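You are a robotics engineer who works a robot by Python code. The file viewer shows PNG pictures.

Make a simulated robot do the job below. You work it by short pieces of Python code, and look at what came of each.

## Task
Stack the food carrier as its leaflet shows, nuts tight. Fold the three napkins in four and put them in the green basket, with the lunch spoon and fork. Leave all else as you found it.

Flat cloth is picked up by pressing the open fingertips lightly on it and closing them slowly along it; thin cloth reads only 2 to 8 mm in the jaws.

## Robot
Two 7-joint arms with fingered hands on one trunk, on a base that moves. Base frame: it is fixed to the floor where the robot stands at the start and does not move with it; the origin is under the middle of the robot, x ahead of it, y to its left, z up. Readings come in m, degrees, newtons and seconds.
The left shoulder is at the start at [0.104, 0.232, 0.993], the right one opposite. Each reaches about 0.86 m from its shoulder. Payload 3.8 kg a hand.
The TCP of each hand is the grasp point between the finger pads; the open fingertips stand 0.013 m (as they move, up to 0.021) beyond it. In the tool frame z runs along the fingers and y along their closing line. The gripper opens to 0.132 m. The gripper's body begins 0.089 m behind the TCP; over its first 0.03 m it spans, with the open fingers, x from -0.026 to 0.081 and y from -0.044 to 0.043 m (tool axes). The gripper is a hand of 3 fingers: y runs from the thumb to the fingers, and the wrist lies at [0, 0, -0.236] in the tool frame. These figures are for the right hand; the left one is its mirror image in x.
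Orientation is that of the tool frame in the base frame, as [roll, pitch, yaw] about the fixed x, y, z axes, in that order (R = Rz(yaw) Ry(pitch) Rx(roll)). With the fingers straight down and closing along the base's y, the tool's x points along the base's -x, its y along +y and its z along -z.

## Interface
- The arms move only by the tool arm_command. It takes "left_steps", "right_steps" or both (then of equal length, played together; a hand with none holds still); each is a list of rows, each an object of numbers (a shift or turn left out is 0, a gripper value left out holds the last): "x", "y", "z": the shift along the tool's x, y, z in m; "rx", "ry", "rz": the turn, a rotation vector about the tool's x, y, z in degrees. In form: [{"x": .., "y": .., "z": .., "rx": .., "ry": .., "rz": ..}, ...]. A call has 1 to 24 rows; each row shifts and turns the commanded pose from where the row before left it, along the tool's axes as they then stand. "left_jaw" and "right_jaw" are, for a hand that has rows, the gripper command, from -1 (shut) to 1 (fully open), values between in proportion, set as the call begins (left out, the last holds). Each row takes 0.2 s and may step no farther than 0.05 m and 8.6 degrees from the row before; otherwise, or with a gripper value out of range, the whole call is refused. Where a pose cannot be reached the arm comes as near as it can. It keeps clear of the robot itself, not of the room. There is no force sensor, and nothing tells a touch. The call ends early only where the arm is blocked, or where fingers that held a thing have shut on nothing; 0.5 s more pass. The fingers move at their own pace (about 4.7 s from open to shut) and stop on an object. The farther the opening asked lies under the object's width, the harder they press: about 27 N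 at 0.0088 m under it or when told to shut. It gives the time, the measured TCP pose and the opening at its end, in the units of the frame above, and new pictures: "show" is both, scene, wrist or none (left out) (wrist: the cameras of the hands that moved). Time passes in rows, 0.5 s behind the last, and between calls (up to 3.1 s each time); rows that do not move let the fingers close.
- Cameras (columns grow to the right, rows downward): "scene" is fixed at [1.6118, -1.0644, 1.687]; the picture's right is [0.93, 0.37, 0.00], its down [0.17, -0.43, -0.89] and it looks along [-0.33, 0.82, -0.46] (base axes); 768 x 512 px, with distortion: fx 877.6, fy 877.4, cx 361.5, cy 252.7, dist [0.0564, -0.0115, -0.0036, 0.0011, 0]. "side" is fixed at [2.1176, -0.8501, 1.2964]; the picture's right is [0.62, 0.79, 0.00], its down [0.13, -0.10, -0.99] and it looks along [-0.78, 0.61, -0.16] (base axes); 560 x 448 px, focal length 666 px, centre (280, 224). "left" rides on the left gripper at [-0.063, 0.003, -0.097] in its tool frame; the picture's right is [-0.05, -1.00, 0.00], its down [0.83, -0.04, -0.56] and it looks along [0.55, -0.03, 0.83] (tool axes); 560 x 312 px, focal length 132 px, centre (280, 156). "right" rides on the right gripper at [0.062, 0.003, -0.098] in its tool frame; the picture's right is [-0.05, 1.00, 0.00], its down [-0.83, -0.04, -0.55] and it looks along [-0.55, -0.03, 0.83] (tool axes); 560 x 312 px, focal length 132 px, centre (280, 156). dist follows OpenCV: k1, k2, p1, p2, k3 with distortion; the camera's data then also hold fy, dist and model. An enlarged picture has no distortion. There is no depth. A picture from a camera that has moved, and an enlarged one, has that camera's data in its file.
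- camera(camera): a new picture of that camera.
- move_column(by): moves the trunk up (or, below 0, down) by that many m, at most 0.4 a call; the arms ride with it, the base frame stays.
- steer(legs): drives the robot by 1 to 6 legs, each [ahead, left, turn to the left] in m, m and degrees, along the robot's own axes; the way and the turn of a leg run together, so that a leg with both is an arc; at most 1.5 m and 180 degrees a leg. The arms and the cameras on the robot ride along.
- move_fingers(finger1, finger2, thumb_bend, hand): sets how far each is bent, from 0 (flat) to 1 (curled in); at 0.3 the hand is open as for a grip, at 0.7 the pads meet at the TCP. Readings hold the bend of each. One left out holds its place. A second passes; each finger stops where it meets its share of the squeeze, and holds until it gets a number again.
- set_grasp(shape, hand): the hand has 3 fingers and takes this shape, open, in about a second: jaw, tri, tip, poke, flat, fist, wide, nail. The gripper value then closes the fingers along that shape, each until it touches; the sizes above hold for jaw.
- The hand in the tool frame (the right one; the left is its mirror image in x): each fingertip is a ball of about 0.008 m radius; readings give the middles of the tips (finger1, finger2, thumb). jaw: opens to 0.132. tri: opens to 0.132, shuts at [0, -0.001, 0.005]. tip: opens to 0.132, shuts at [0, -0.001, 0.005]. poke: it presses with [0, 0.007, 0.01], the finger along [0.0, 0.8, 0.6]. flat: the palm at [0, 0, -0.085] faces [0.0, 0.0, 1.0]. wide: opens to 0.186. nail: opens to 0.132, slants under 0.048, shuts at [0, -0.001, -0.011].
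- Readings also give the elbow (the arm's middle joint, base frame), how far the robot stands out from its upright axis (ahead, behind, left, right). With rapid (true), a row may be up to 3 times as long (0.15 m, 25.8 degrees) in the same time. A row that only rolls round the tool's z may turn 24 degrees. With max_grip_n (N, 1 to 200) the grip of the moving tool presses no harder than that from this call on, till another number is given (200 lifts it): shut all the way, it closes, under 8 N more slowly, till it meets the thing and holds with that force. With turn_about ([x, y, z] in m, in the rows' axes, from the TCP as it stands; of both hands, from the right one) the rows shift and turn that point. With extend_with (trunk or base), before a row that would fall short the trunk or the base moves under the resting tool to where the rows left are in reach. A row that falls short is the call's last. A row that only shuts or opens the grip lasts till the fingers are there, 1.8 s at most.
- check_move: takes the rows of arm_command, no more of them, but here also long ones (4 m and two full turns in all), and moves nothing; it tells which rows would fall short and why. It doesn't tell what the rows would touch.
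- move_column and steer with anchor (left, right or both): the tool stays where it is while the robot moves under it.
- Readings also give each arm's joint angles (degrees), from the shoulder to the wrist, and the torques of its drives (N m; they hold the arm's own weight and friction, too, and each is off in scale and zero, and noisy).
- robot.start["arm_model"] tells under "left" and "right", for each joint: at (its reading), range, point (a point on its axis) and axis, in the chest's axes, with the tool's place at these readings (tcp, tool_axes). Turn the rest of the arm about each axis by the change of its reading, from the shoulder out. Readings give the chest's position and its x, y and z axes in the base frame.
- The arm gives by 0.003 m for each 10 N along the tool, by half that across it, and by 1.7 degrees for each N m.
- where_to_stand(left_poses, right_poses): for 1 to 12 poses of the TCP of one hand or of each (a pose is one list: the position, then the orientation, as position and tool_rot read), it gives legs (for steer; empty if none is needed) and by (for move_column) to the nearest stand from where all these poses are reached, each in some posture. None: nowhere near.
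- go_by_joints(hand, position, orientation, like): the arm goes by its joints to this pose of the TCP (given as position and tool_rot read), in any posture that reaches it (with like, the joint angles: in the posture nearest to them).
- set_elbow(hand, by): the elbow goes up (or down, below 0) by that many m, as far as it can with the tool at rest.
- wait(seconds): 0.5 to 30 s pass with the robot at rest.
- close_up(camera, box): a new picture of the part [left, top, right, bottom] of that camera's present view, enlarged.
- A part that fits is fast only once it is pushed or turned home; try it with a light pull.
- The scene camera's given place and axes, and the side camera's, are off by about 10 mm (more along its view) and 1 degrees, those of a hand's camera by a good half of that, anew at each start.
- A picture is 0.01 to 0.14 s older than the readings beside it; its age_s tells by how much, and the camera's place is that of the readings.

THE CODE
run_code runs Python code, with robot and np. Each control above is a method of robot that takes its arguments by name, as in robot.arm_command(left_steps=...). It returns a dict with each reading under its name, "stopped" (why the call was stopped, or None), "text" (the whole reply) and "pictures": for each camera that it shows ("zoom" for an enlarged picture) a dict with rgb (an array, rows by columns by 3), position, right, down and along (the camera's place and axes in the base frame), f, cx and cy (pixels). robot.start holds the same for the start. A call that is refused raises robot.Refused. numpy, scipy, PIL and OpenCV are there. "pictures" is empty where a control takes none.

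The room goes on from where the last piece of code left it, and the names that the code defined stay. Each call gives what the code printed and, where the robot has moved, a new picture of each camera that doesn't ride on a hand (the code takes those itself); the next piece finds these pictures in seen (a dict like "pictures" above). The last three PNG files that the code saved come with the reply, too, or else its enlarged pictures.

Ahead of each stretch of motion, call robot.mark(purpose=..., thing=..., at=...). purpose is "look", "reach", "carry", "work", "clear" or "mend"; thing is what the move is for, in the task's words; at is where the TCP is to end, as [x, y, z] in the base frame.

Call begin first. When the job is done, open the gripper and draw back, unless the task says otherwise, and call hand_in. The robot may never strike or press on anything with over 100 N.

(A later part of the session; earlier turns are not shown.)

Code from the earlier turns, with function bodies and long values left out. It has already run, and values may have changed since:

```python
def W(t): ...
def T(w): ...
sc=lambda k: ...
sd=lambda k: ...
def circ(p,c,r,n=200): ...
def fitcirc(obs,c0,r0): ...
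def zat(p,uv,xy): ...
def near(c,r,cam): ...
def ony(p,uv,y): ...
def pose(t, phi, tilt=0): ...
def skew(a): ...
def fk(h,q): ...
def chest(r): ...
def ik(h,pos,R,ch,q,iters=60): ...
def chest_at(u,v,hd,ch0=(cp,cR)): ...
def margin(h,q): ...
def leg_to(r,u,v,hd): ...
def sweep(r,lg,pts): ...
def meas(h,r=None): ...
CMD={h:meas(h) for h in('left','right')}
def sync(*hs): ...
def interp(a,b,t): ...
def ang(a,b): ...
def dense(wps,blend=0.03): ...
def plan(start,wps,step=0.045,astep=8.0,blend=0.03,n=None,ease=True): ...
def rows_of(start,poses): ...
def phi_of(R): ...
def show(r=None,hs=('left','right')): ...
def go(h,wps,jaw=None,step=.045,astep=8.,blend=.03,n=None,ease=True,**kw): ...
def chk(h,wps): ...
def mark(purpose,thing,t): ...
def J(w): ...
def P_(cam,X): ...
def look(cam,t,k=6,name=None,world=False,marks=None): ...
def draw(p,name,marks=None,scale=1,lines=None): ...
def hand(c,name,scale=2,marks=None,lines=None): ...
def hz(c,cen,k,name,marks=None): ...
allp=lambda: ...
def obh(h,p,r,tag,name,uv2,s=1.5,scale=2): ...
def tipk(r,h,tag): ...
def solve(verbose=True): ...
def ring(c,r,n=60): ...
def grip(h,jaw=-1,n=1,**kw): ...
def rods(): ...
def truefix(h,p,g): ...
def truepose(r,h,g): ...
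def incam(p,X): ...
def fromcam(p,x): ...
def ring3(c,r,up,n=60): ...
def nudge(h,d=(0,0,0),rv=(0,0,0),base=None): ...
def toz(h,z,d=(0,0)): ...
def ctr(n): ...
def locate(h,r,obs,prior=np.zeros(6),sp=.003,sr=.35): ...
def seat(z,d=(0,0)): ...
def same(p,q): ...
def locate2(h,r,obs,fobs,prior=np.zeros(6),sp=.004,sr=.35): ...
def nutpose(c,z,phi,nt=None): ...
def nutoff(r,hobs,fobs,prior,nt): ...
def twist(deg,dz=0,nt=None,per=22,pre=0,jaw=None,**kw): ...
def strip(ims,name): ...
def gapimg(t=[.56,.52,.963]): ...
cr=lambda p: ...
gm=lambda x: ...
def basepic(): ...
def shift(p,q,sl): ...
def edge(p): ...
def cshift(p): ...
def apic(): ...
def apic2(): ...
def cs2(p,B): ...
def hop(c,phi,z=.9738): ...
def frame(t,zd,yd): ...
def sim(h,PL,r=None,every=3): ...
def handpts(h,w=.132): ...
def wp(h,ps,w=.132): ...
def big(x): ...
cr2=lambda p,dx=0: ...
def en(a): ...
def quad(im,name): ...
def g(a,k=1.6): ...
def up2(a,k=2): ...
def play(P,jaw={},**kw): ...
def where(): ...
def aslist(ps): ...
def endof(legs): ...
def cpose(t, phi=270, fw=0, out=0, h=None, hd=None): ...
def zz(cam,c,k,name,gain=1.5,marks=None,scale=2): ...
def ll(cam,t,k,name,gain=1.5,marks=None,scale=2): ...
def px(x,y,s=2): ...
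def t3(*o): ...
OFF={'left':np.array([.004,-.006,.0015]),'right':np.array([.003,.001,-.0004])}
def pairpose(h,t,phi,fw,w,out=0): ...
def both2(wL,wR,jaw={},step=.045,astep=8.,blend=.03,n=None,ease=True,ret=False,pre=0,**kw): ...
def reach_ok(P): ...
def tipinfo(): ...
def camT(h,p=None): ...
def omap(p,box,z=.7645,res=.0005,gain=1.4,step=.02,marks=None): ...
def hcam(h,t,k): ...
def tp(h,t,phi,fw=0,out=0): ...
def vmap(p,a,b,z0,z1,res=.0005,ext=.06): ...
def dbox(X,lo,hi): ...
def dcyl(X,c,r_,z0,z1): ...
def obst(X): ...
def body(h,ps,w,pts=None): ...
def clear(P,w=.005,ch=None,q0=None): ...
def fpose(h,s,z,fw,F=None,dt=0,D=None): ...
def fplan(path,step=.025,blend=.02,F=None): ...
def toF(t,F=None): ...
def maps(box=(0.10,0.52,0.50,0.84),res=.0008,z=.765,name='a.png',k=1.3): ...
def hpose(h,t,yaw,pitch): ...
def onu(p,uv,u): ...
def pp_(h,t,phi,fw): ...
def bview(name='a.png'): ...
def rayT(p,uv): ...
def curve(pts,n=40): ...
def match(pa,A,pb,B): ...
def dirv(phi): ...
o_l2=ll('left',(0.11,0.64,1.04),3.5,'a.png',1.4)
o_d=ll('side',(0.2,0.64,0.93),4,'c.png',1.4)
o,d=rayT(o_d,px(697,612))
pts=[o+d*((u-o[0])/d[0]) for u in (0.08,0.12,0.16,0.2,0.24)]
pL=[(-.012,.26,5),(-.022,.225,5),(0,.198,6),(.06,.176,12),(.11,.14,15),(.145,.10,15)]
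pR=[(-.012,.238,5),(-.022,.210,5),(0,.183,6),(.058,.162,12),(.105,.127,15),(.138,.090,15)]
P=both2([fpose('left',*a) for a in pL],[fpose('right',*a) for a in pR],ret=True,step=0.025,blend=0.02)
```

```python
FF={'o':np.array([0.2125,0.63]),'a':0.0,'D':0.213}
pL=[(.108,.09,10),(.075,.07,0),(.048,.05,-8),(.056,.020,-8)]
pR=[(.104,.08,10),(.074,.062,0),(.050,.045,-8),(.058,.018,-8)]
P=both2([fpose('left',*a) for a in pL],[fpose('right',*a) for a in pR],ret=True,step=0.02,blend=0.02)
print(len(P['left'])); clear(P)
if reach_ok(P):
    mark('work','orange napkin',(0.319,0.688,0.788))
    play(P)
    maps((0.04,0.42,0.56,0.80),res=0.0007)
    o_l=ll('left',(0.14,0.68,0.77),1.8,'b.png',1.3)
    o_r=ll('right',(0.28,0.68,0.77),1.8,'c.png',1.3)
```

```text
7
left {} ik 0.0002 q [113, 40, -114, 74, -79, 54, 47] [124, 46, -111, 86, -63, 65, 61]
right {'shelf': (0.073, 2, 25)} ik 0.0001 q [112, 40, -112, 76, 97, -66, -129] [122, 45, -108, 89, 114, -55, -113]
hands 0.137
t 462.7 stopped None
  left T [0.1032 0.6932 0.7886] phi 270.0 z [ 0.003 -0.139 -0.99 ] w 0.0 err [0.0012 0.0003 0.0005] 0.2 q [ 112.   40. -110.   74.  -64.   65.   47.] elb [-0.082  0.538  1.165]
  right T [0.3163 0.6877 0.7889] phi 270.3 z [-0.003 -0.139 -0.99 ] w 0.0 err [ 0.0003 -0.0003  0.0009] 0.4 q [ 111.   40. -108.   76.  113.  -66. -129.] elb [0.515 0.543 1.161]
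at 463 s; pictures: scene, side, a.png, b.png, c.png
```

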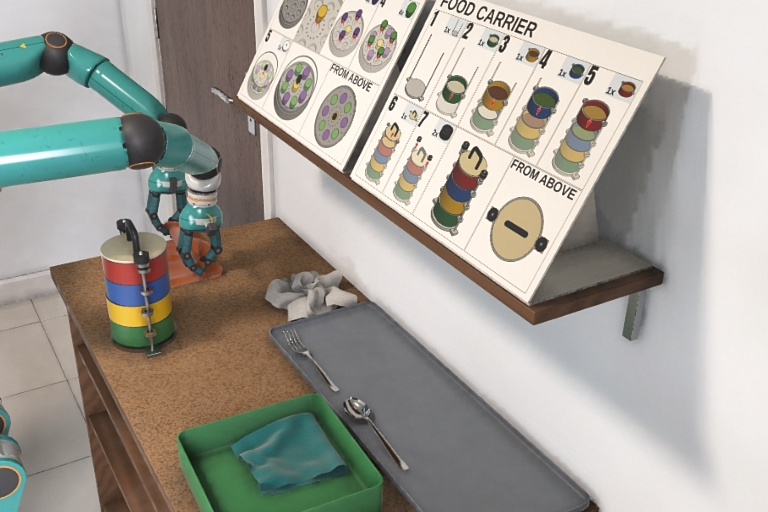

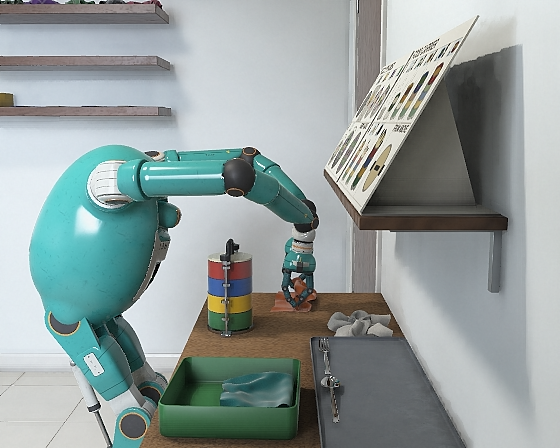

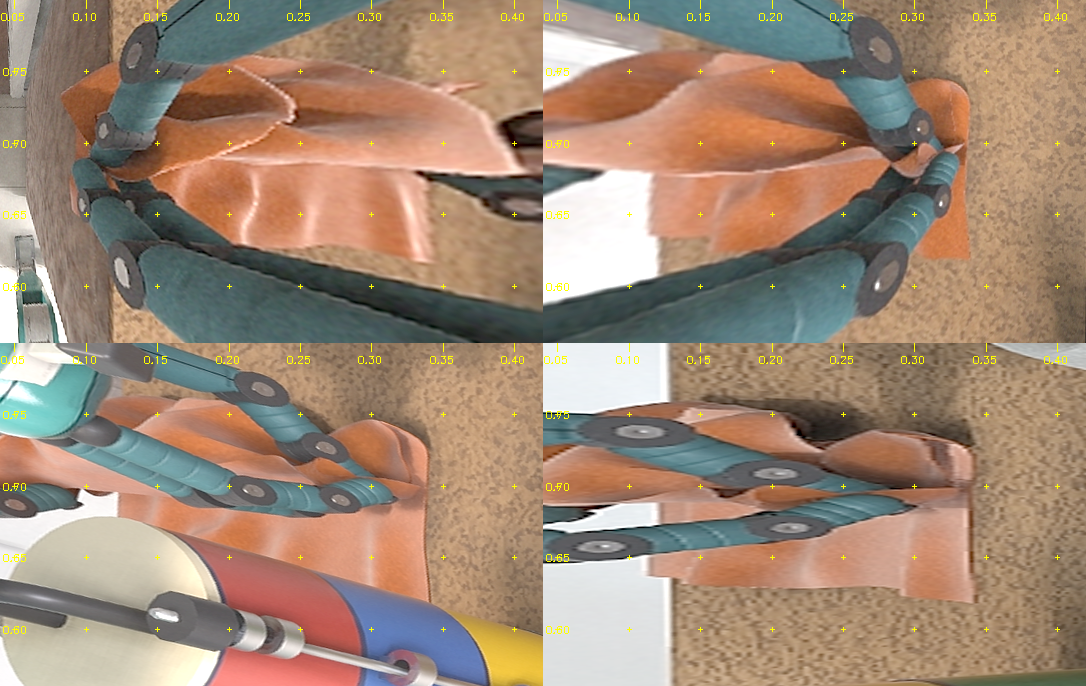

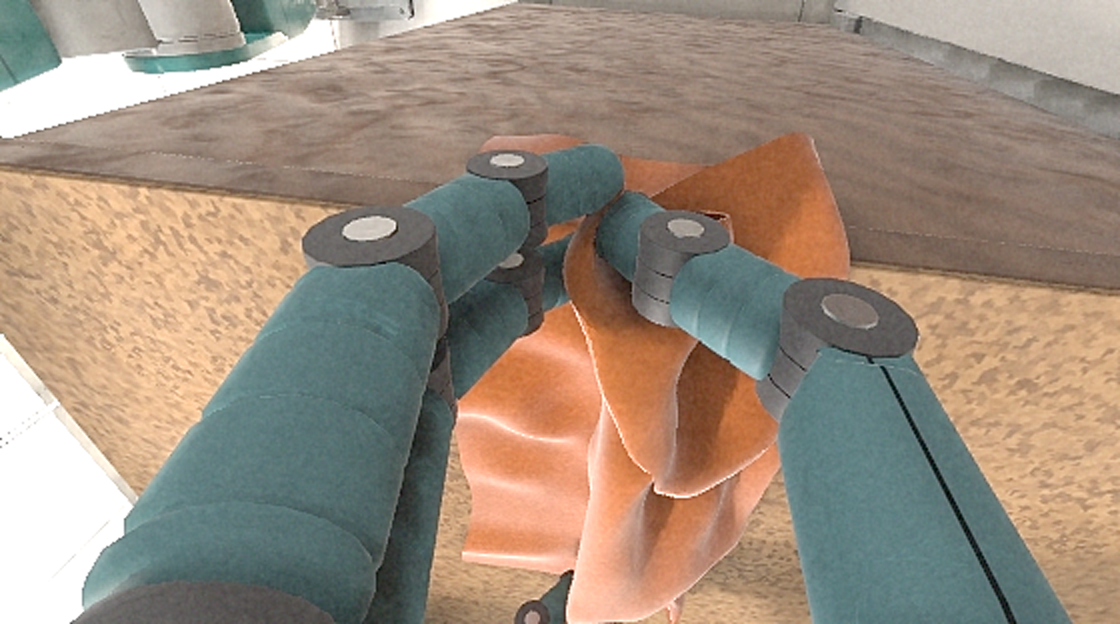

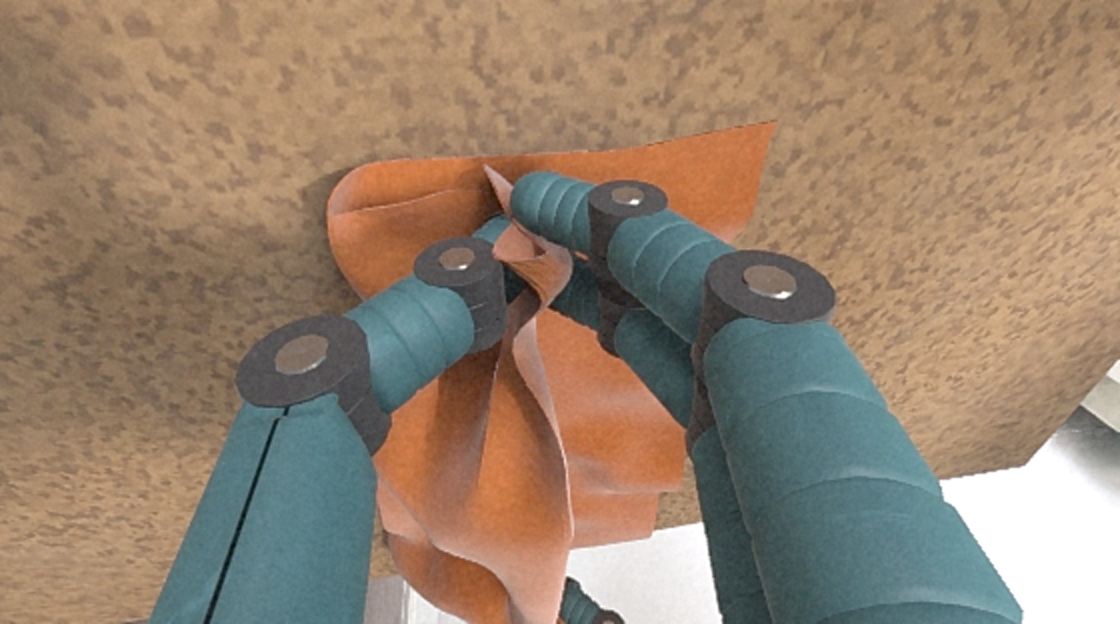

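```python
o_l=ll('left',(0.11,0.715,0.775),3.6,'a.png',1.4)
o_s=ll('scene',(0.2,0.70,0.79),7,'b.png',1.3,scale=1.5)
o_d=ll('side',(0.2,0.70,0.79),9,'c.png',1.4)
```

```text
at 463 s; pictures: a.png, b.png, c.png
```

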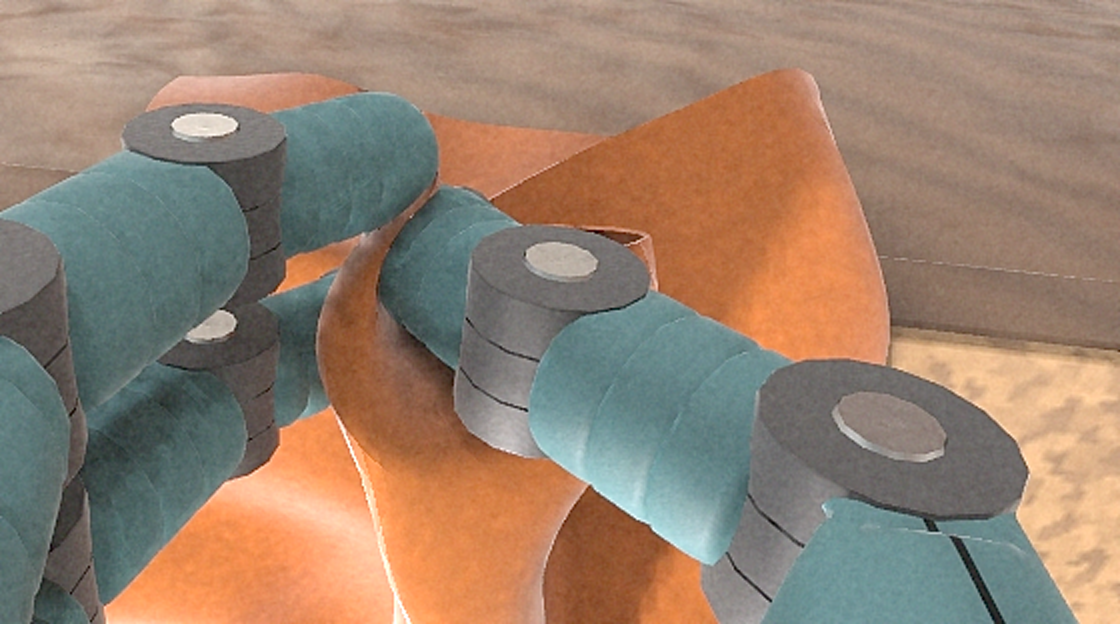

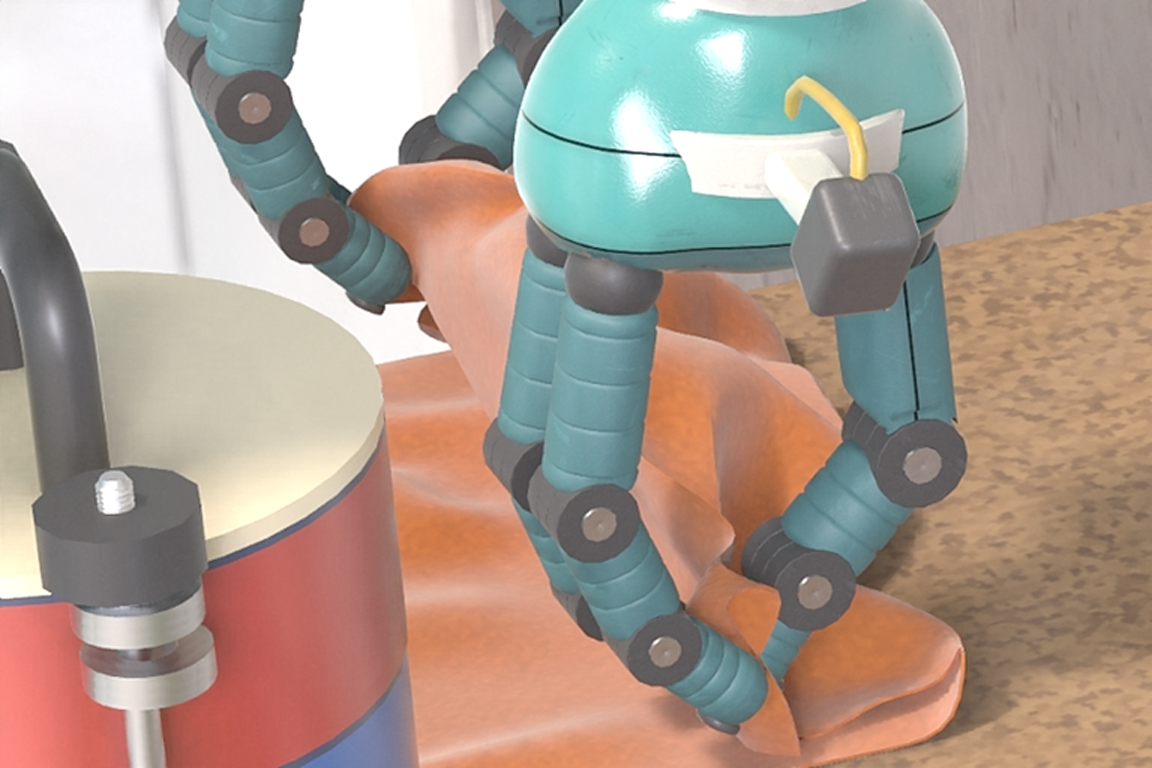

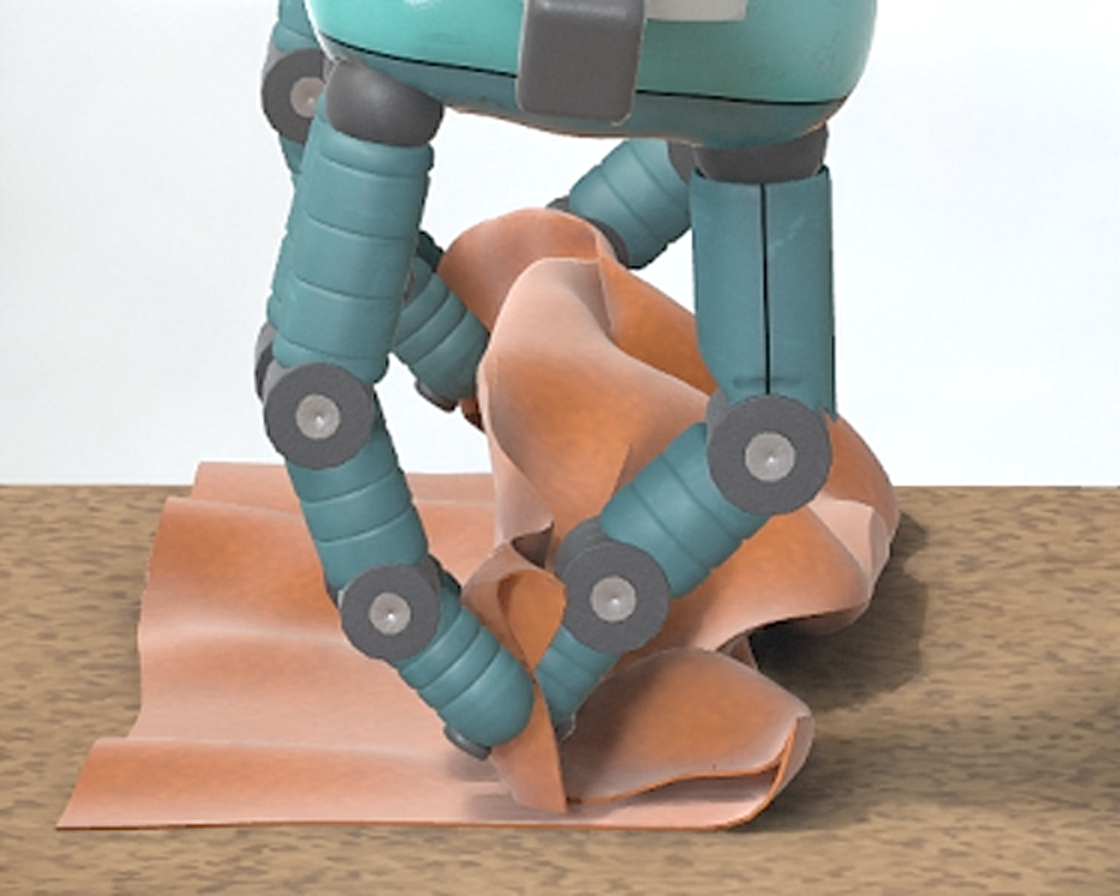

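```python
wL=[tp('left',(0.108,0.680,0.789),270,-8)]
wR=[tp('right',(0.319,0.700,0.7825),270,-3)]
P=both2(wL,wR,ret=True,n=3)
if reach_ok(P):
    play(P)
    o_d=ll('side',(0.2,0.70,0.79),9,'a.png',1.4)
    tipinfo()
```

```text
t 463.8 stopped None
  left T [0.1049 0.6857 0.7876] phi 270.0 z [ 0.003 -0.137 -0.991] w 0.0 err [ 0.0009 -0.0003  0.0001] 0.2 q [ 113.   40. -110.   76.  -65.   64.   49.] elb [-0.084  0.538  1.167]
  right T [0.3165 0.6986 0.7841] phi 269.8 z [-0.004 -0.056 -0.998] w 0.0 err [ 0.0005 -0.0004  0.0012] 0.3 q [ 113.   41. -110.   79.  110.  -60. -126.] elb [0.515 0.543 1.168]
left [[0.097, 0.6754, 0.7845], [0.1207, 0.6746, 0.785], [0.1084, 0.6841, 0.7843]] [18.55, 4.83, 5.33, -2.25, 0.05, 0.58, 0.05] [0.72, 0.72, 0.7]
right [[0.3316, 0.6987, 0.7784], [0.3075, 0.6951, 0.7789], [0.3193, 0.7054, 0.7792]] [20.71, 4.51, 4.76, -2.9, -0.15, -0.15, -0.05] [0.73, 0.71, 0.7]
at 464 s; pictures: scene, side, a.png
```

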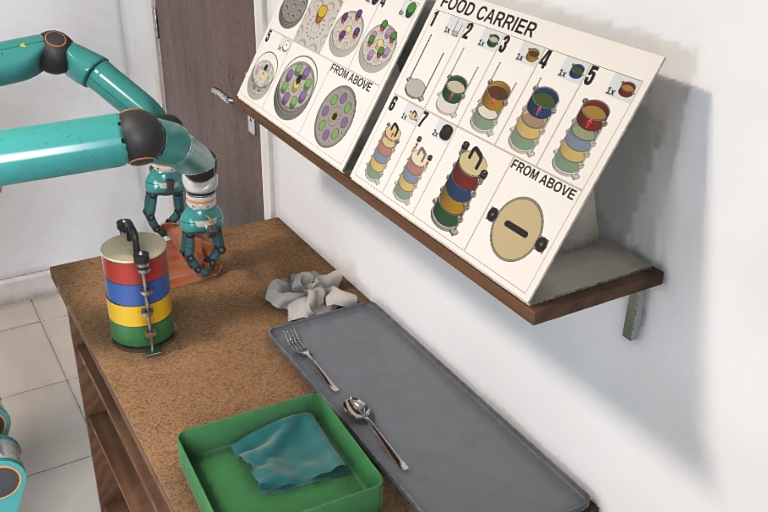

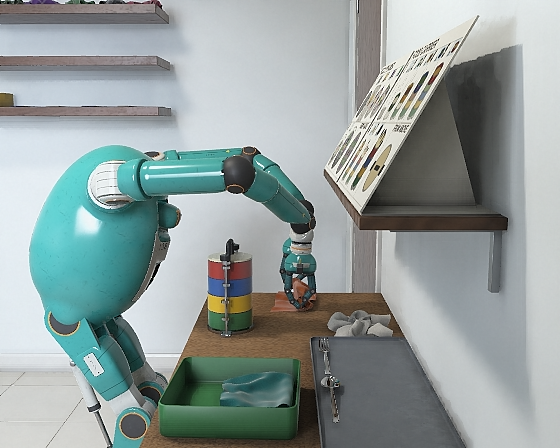

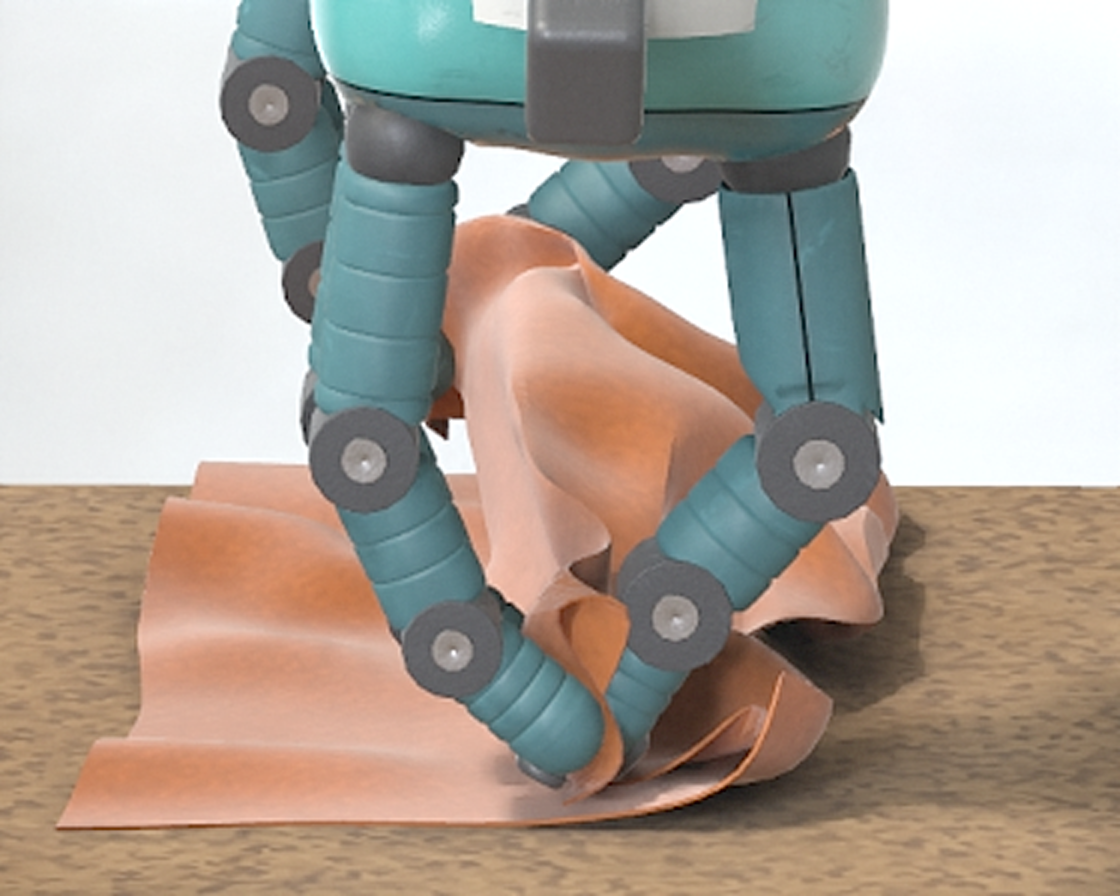

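```python
wL=[tp('left',(0.108,0.660,0.787),270,-8)]
wR=[tp('right',(0.320,0.699,0.7795),270,-1),tp('right',(0.322,0.676,0.7795),270,1)]
PL=plan(CMD['left'],wL,n=9,ease=False)
PR=plan(CMD['right'],wR[:1],n=1,ease=False); PR=PR+plan(PR[-1],wR[1:],n=8,ease=False)
P={'left':PL,'right':PR}
if reach_ok(P):
    play(P,{'right':J(0.042)})
    o_d=ll('side',(0.2,0.70,0.79),9,'b.png',1.4)
    maps((0.04,0.42,0.56,0.80),res=0.0007)
    o_s=ll('scene',(0.2,0.70,0.79),7,'c.png',1.3,scale=1.5)
    tipinfo()
```

```text
t 466.0 stopped None
  left T [0.1049 0.6664 0.7863] phi 270.0 z [ 0.003 -0.137 -0.991] w 0.0 err [0.0009 0.0004 0.0008] 0.2 q [ 114.   42. -111.   82.  -66.   62.   53.] elb [-0.093  0.535  1.174]
  right T [0.3192 0.6743 0.7796] phi 270.3 z [-0.002  0.021 -1.   ] w 0.0437 err [ 0.0002 -0.0007 -0.0003] 0.4 q [ 115.   44. -113.   91.  102.  -54. -115.] elb [0.53  0.537 1.183]
left [[0.097, 0.656, 0.7832], [0.1207, 0.6553, 0.7837], [0.1084, 0.6648, 0.783]] [18.9, 4.55, 5.65, -1.61, 0.18, 0.23, 0.12] [0.72, 0.72, 0.7]
right [[0.3346, 0.6461, 0.7733], [0.31, 0.6467, 0.7732], [0.3222, 0.705, 0.7756]] [21.05, 4.6, 5.46, -1.79, 0.03, 0.02, -0.08] [0.57, 0.57, 0.57]
at 466 s; pictures: scene, side, b.png, a.png, c.png
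```

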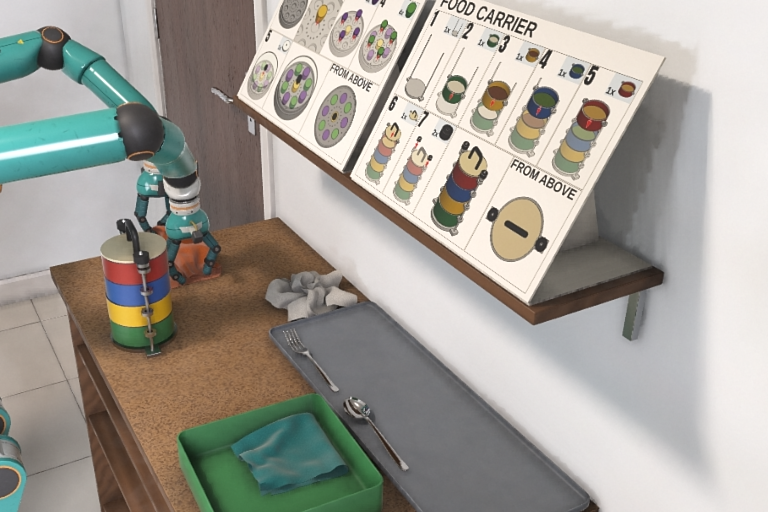

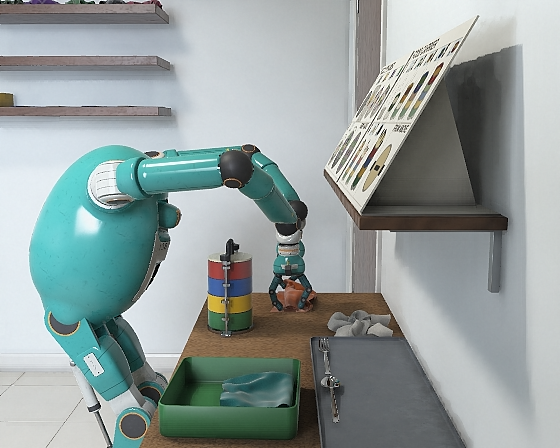

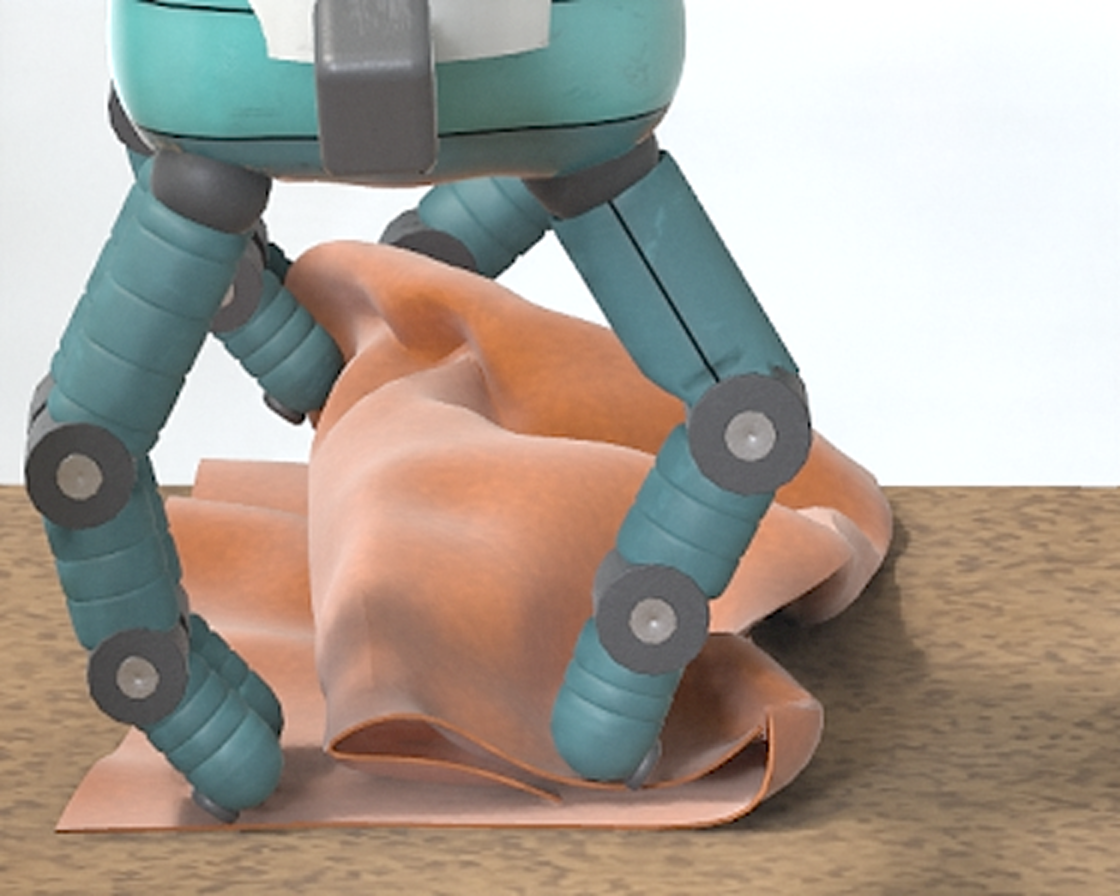

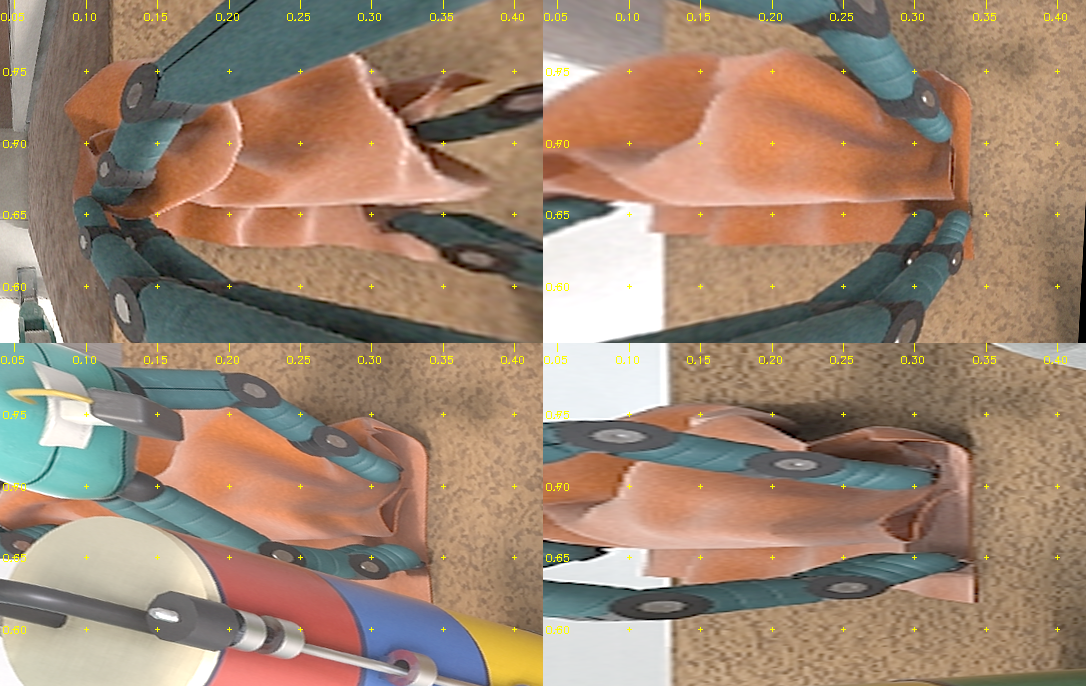

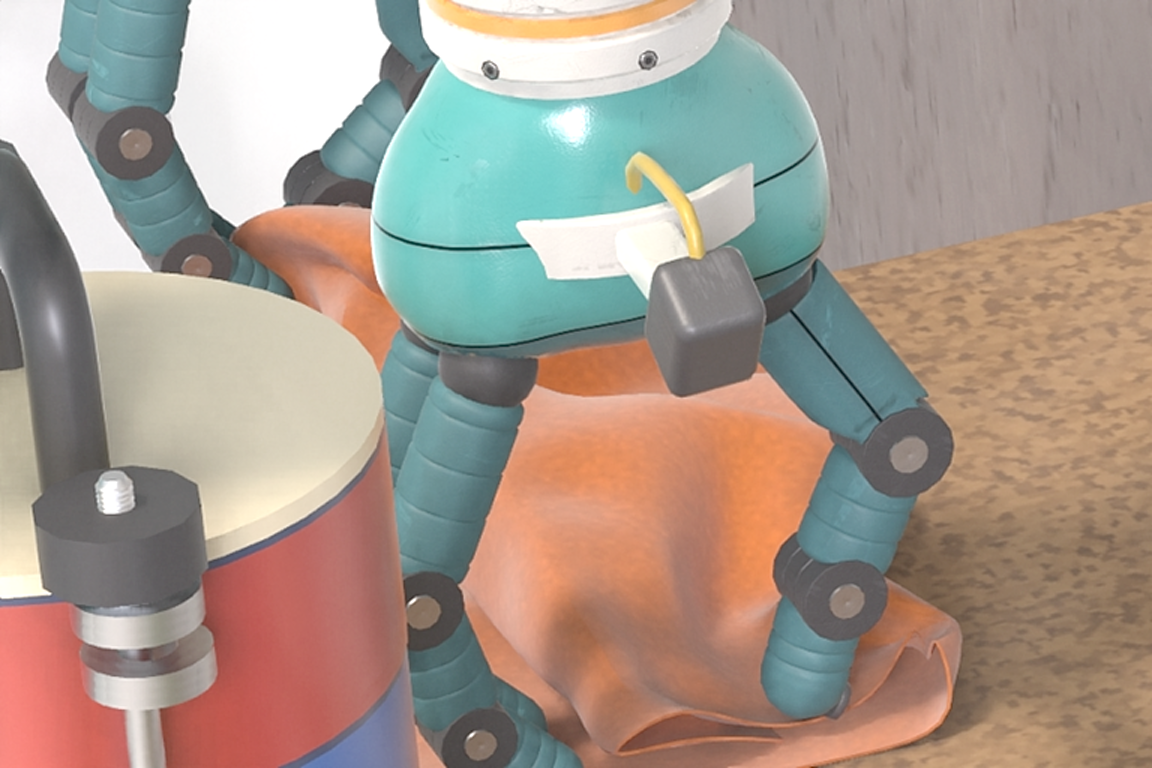

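```python
mark('mend','orange napkin',(0.314,0.665,0.78))
PR=plan(CMD['right'],[pairpose('right',(0.318,0.648,0.777),270,12,0.032),pairpose('right',(0.313,0.650,0.7745),270,3,0.024)],n=5,ease=False,blend=0.002)
P={'right':PR}
if reach_ok(P):
    play(P,{'right':J(0.024)})
    o_d=ll('side',(0.2,0.70,0.79),9,'b.png',1.4)
    o_r=ll('right',(0.31,0.68,0.77),3,'c.png',1.3)
    tipinfo()
```

```text
t 467.5 stopped None
  right T [0.3099 0.6677 0.7809] phi 270.0 z [-0.002  0.051 -0.999] w 0.0224 err [-0.0001 -0.001  -0.    ] 0.1 q [ 117.   43. -115.   93.   99.  -52. -110.] elb [0.523 0.538 1.192]
left [[0.0968, 0.6559, 0.7827], [0.1205, 0.6551, 0.7832], [0.1082, 0.6646, 0.7825]] [18.25, 4.45, 5.77, -1.45, 0.25, 0.26, 0.1] [0.72, 0.72, 0.7]
right [[0.3244, 0.6501, 0.7745], [0.3012, 0.6496, 0.7738], [0.3128, 0.6884, 0.777]] [20.46, 4.69, 5.22, -1.96, -0.11, 0.14, -0.03] [0.64, 0.63, 0.63]
at 468 s; pictures: scene, side, b.png, c.png
```

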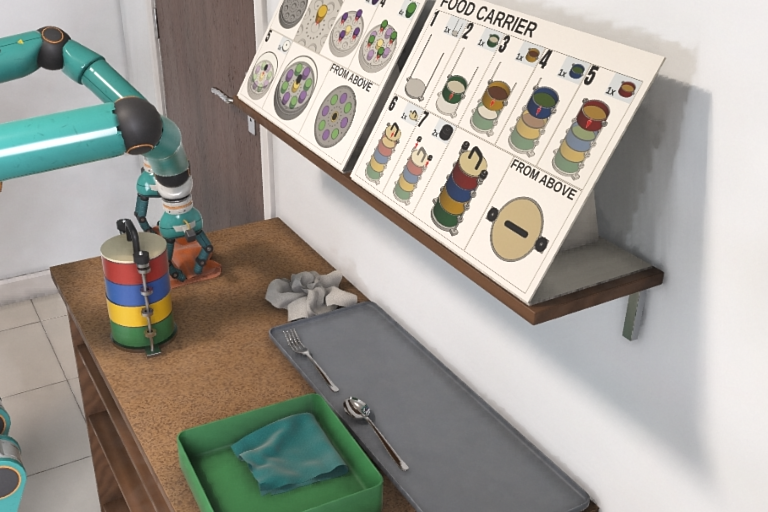

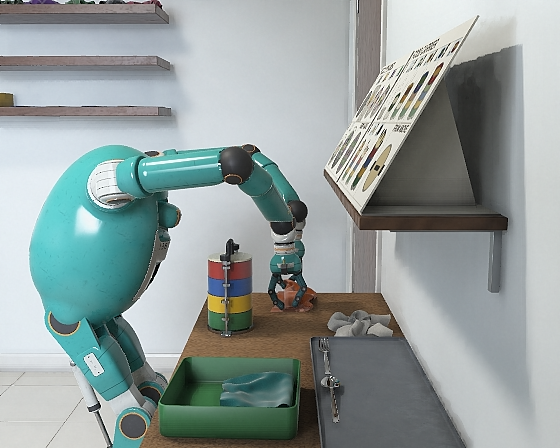

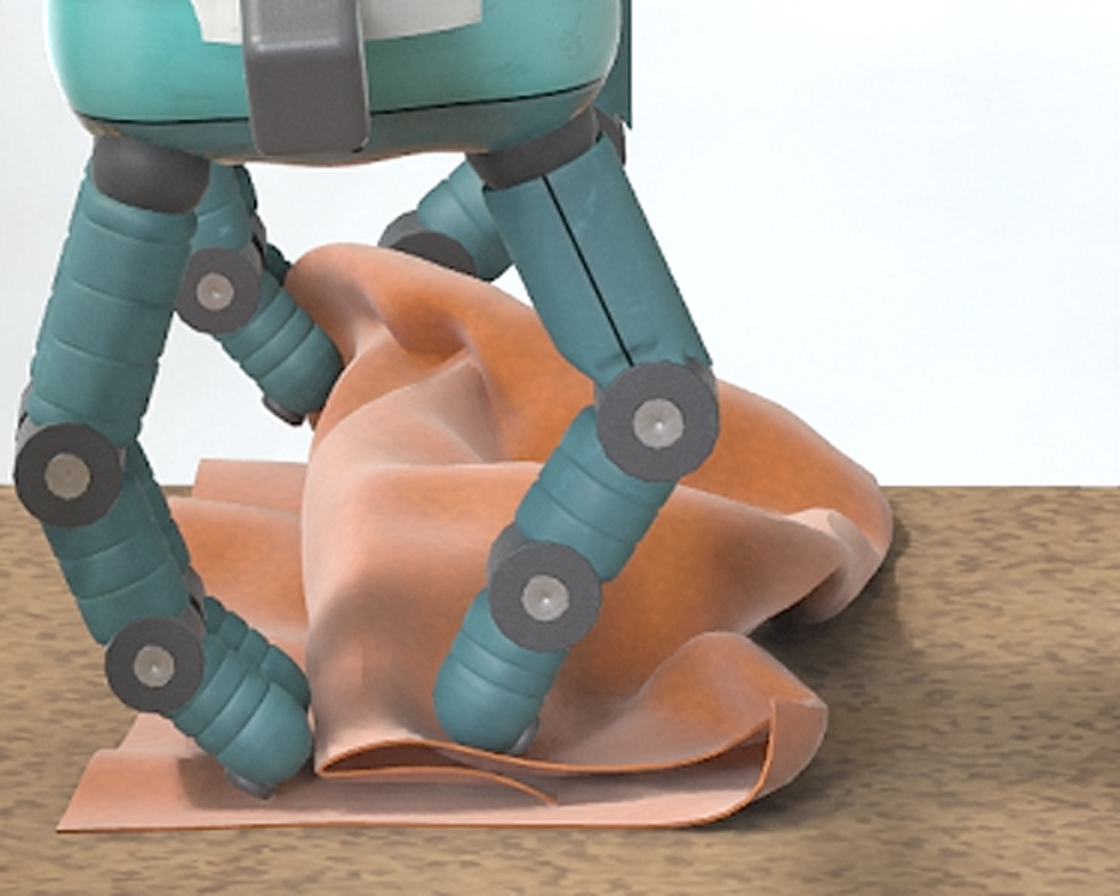

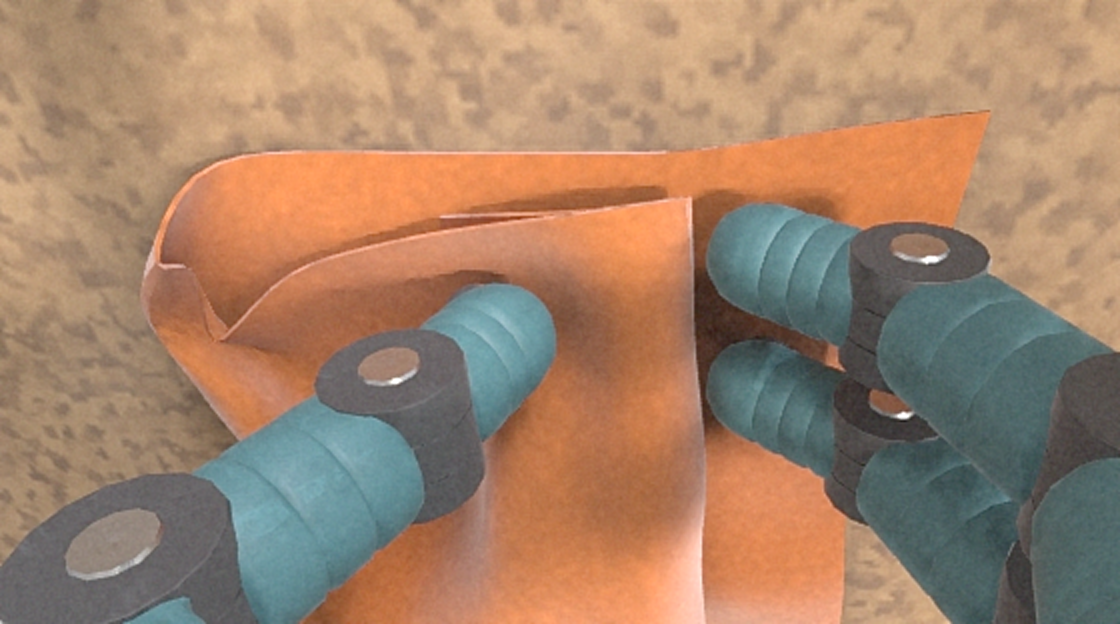

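```python
PR=plan(CMD['right'],[pairpose('right',(0.313,0.654,0.7735),270,2,0.017)],n=1,ease=False)
PR=PR+plan(PR[-1],[pairpose('right',(0.313,0.659,0.7735),270,4,0.0)],n=5,ease=False)
P={'right':PR}
if reach_ok(P):
    play(P,{'right':-1})
    o_d=ll('side',(0.2,0.70,0.79),9,'b.png',1.4)
    o_r=ll('right',(0.31,0.68,0.77),3,'c.png',1.3)
    tipinfo()
```

```text
t 469.3 stopped None
  right T [0.31   0.6652 0.78  ] phi 269.9 z [-0.002  0.07  -0.998] w 0.0 err [ 0.     -0.0004  0.0006] 0.1 q [ 117.   43. -116.   95.   97.  -51. -108.] elb [0.524 0.538 1.193]
left [[0.0965, 0.656, 0.7826], [0.1202, 0.6553, 0.7831], [0.1079, 0.6648, 0.7823]] [18.94, 4.26, 5.6, -1.53, 0.18, 0.34, 0.11] [0.72, 0.72, 0.7]
right [[0.3246, 0.6617, 0.7727], [0.3015, 0.662, 0.7741], [0.3135, 0.6716, 0.7759]] [18.78, 3.65, 4.8, -2.08, 0.07, 0.03, -0.07] [0.71, 0.71, 0.7]
at 469 s; pictures: scene, side, b.png, c.png
```

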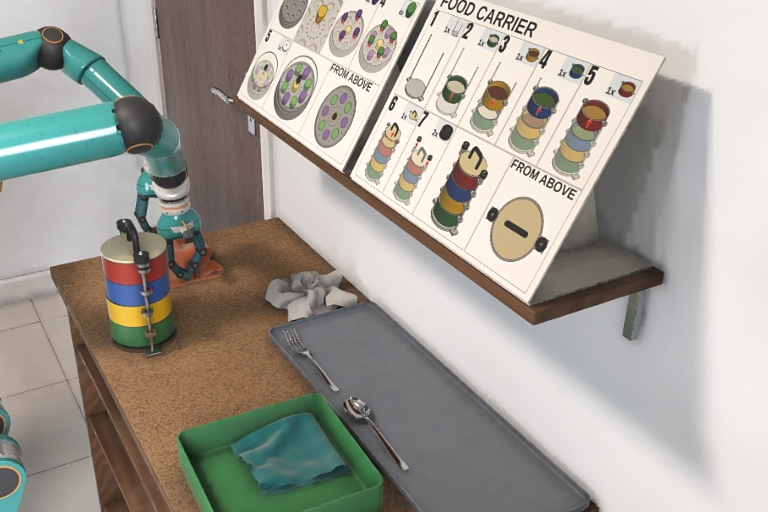

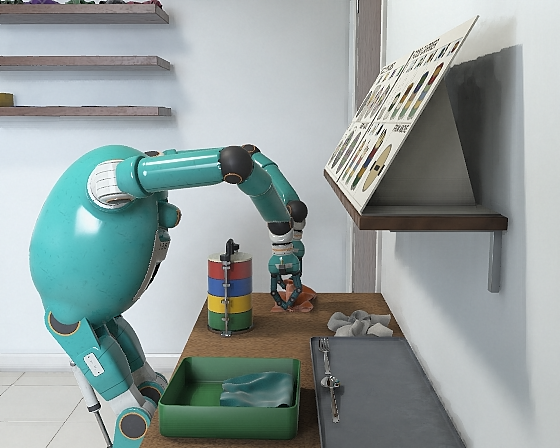

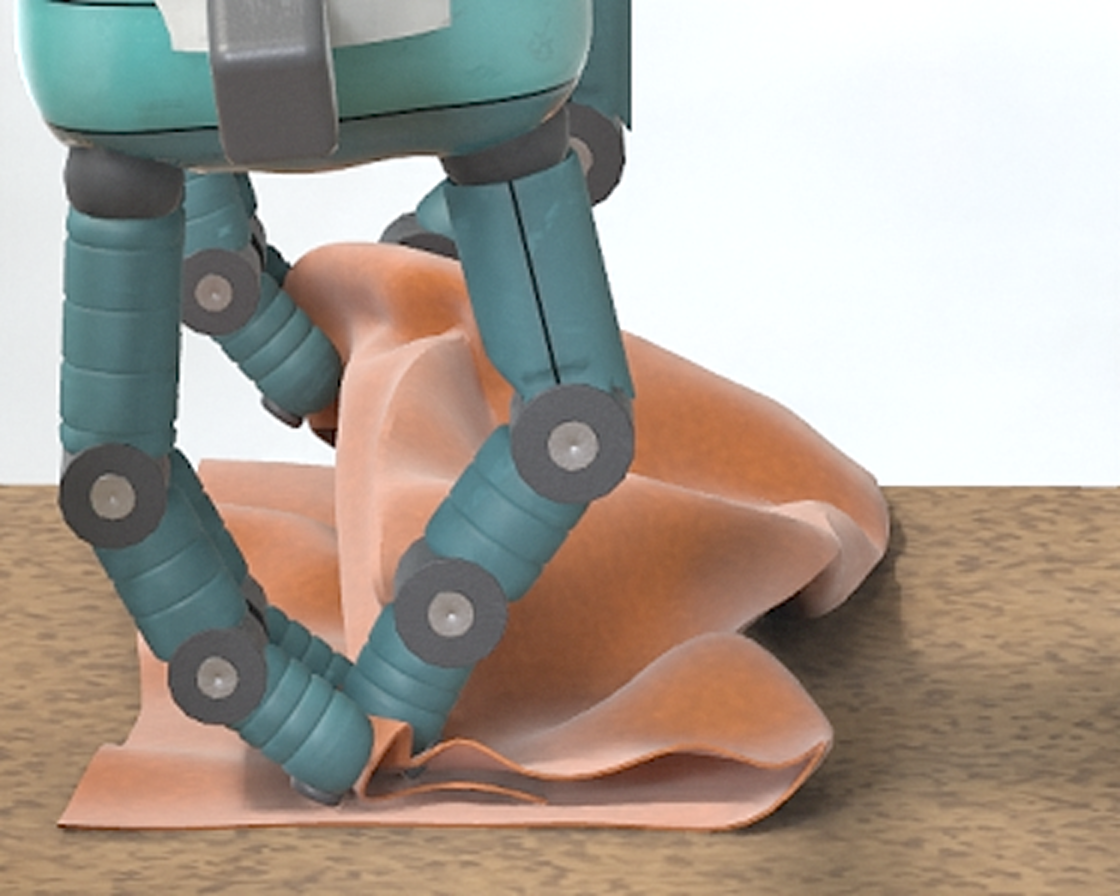

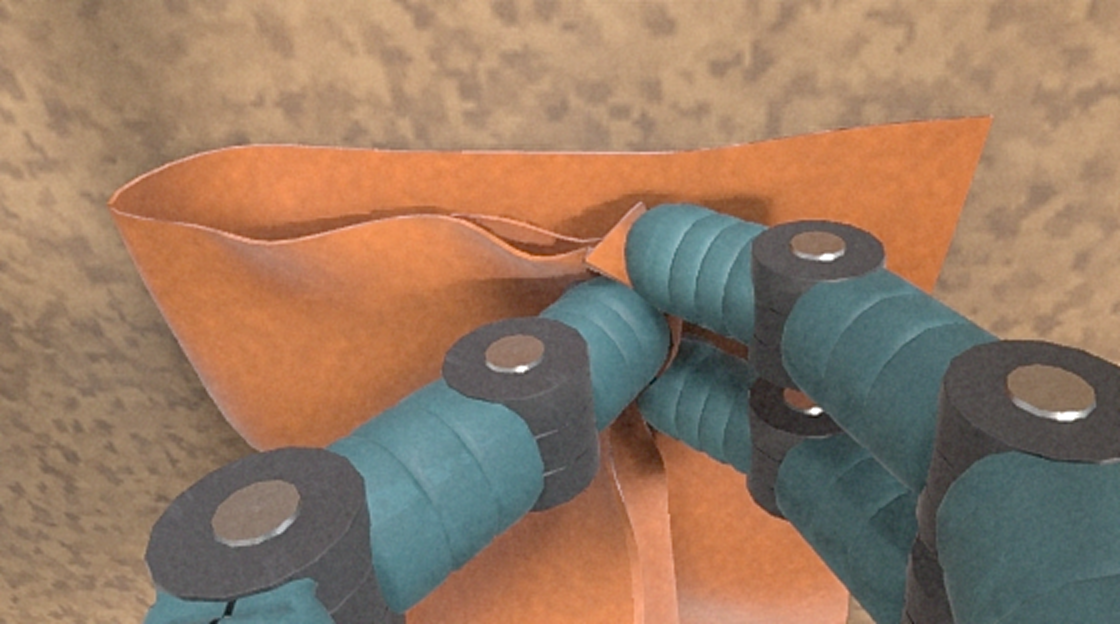

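```python
wL=[tp('left',(0.108,0.657,0.812),270,-20)]
wR=[tp('right',(0.317,0.668,0.805),270,-10),tp('right',(0.320,0.664,0.822),270,-25)]
P=both2(wL,wR,ret=True,step=0.015,astep=6)
print(len(P['left'])); clear(P)
if reach_ok(P):
    play(P)
    o_d=ll('side',(0.2,0.69,0.80),8,'b.png',1.4)
    o_r=ll('right',(0.29,0.68,0.78),2.4,'c.png',1.3)
    o_l=ll('left',(0.13,0.68,0.78),2.4,'a.png',1.3)
    tipinfo()
```

```text
6
left {} ik 0.0 q [111, 38, -111, 68, -65, 63, 42] [113, 42, -108, 81, -55, 77, 52]
right {'carrier': (0.077, 0, 27), 'shelf': (0.065, 5, 26)} ik 0.0001 q [111, 36, -114, 62, 102, -84, -140] [116, 43, -106, 92, 128, -54, -113]
hands 0.131
t 471.1 stopped None
  left T [0.1051 0.6632 0.811 ] phi 270.0 z [-0.002 -0.34  -0.94 ] w 0.0 err [0.0011 0.0002 0.0005] 0.1 q [ 111.   38. -107.   68.  -56.   77.   42.] elb [-0.074  0.541  1.159]
  right T [0.3176 0.6626 0.8232] phi 270.3 z [-0.002 -0.423 -0.906] w 0.0 err [ 0.0006 -0.0004  0.0008] 0.3 q [ 110.   36. -105.   62.  128.  -84. -140.] elb [0.492 0.548 1.151]
left [[0.0967, 0.6526, 0.809], [0.1209, 0.6513, 0.8095], [0.1086, 0.6605, 0.8068]] [19.2, 4.66, 4.79, -1.81, -0.01, 0.7, 0.2] [0.72, 0.72, 0.7]
right [[0.3322, 0.6564, 0.8188], [0.3091, 0.6572, 0.8201], [0.3211, 0.6665, 0.8169]] [22.02, 5.19, 4.49, -2.64, -0.03, -0.47, -0.08] [0.71, 0.71, 0.7]
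at 472 s; pictures: scene, side, b.png, c.png, a.png
```

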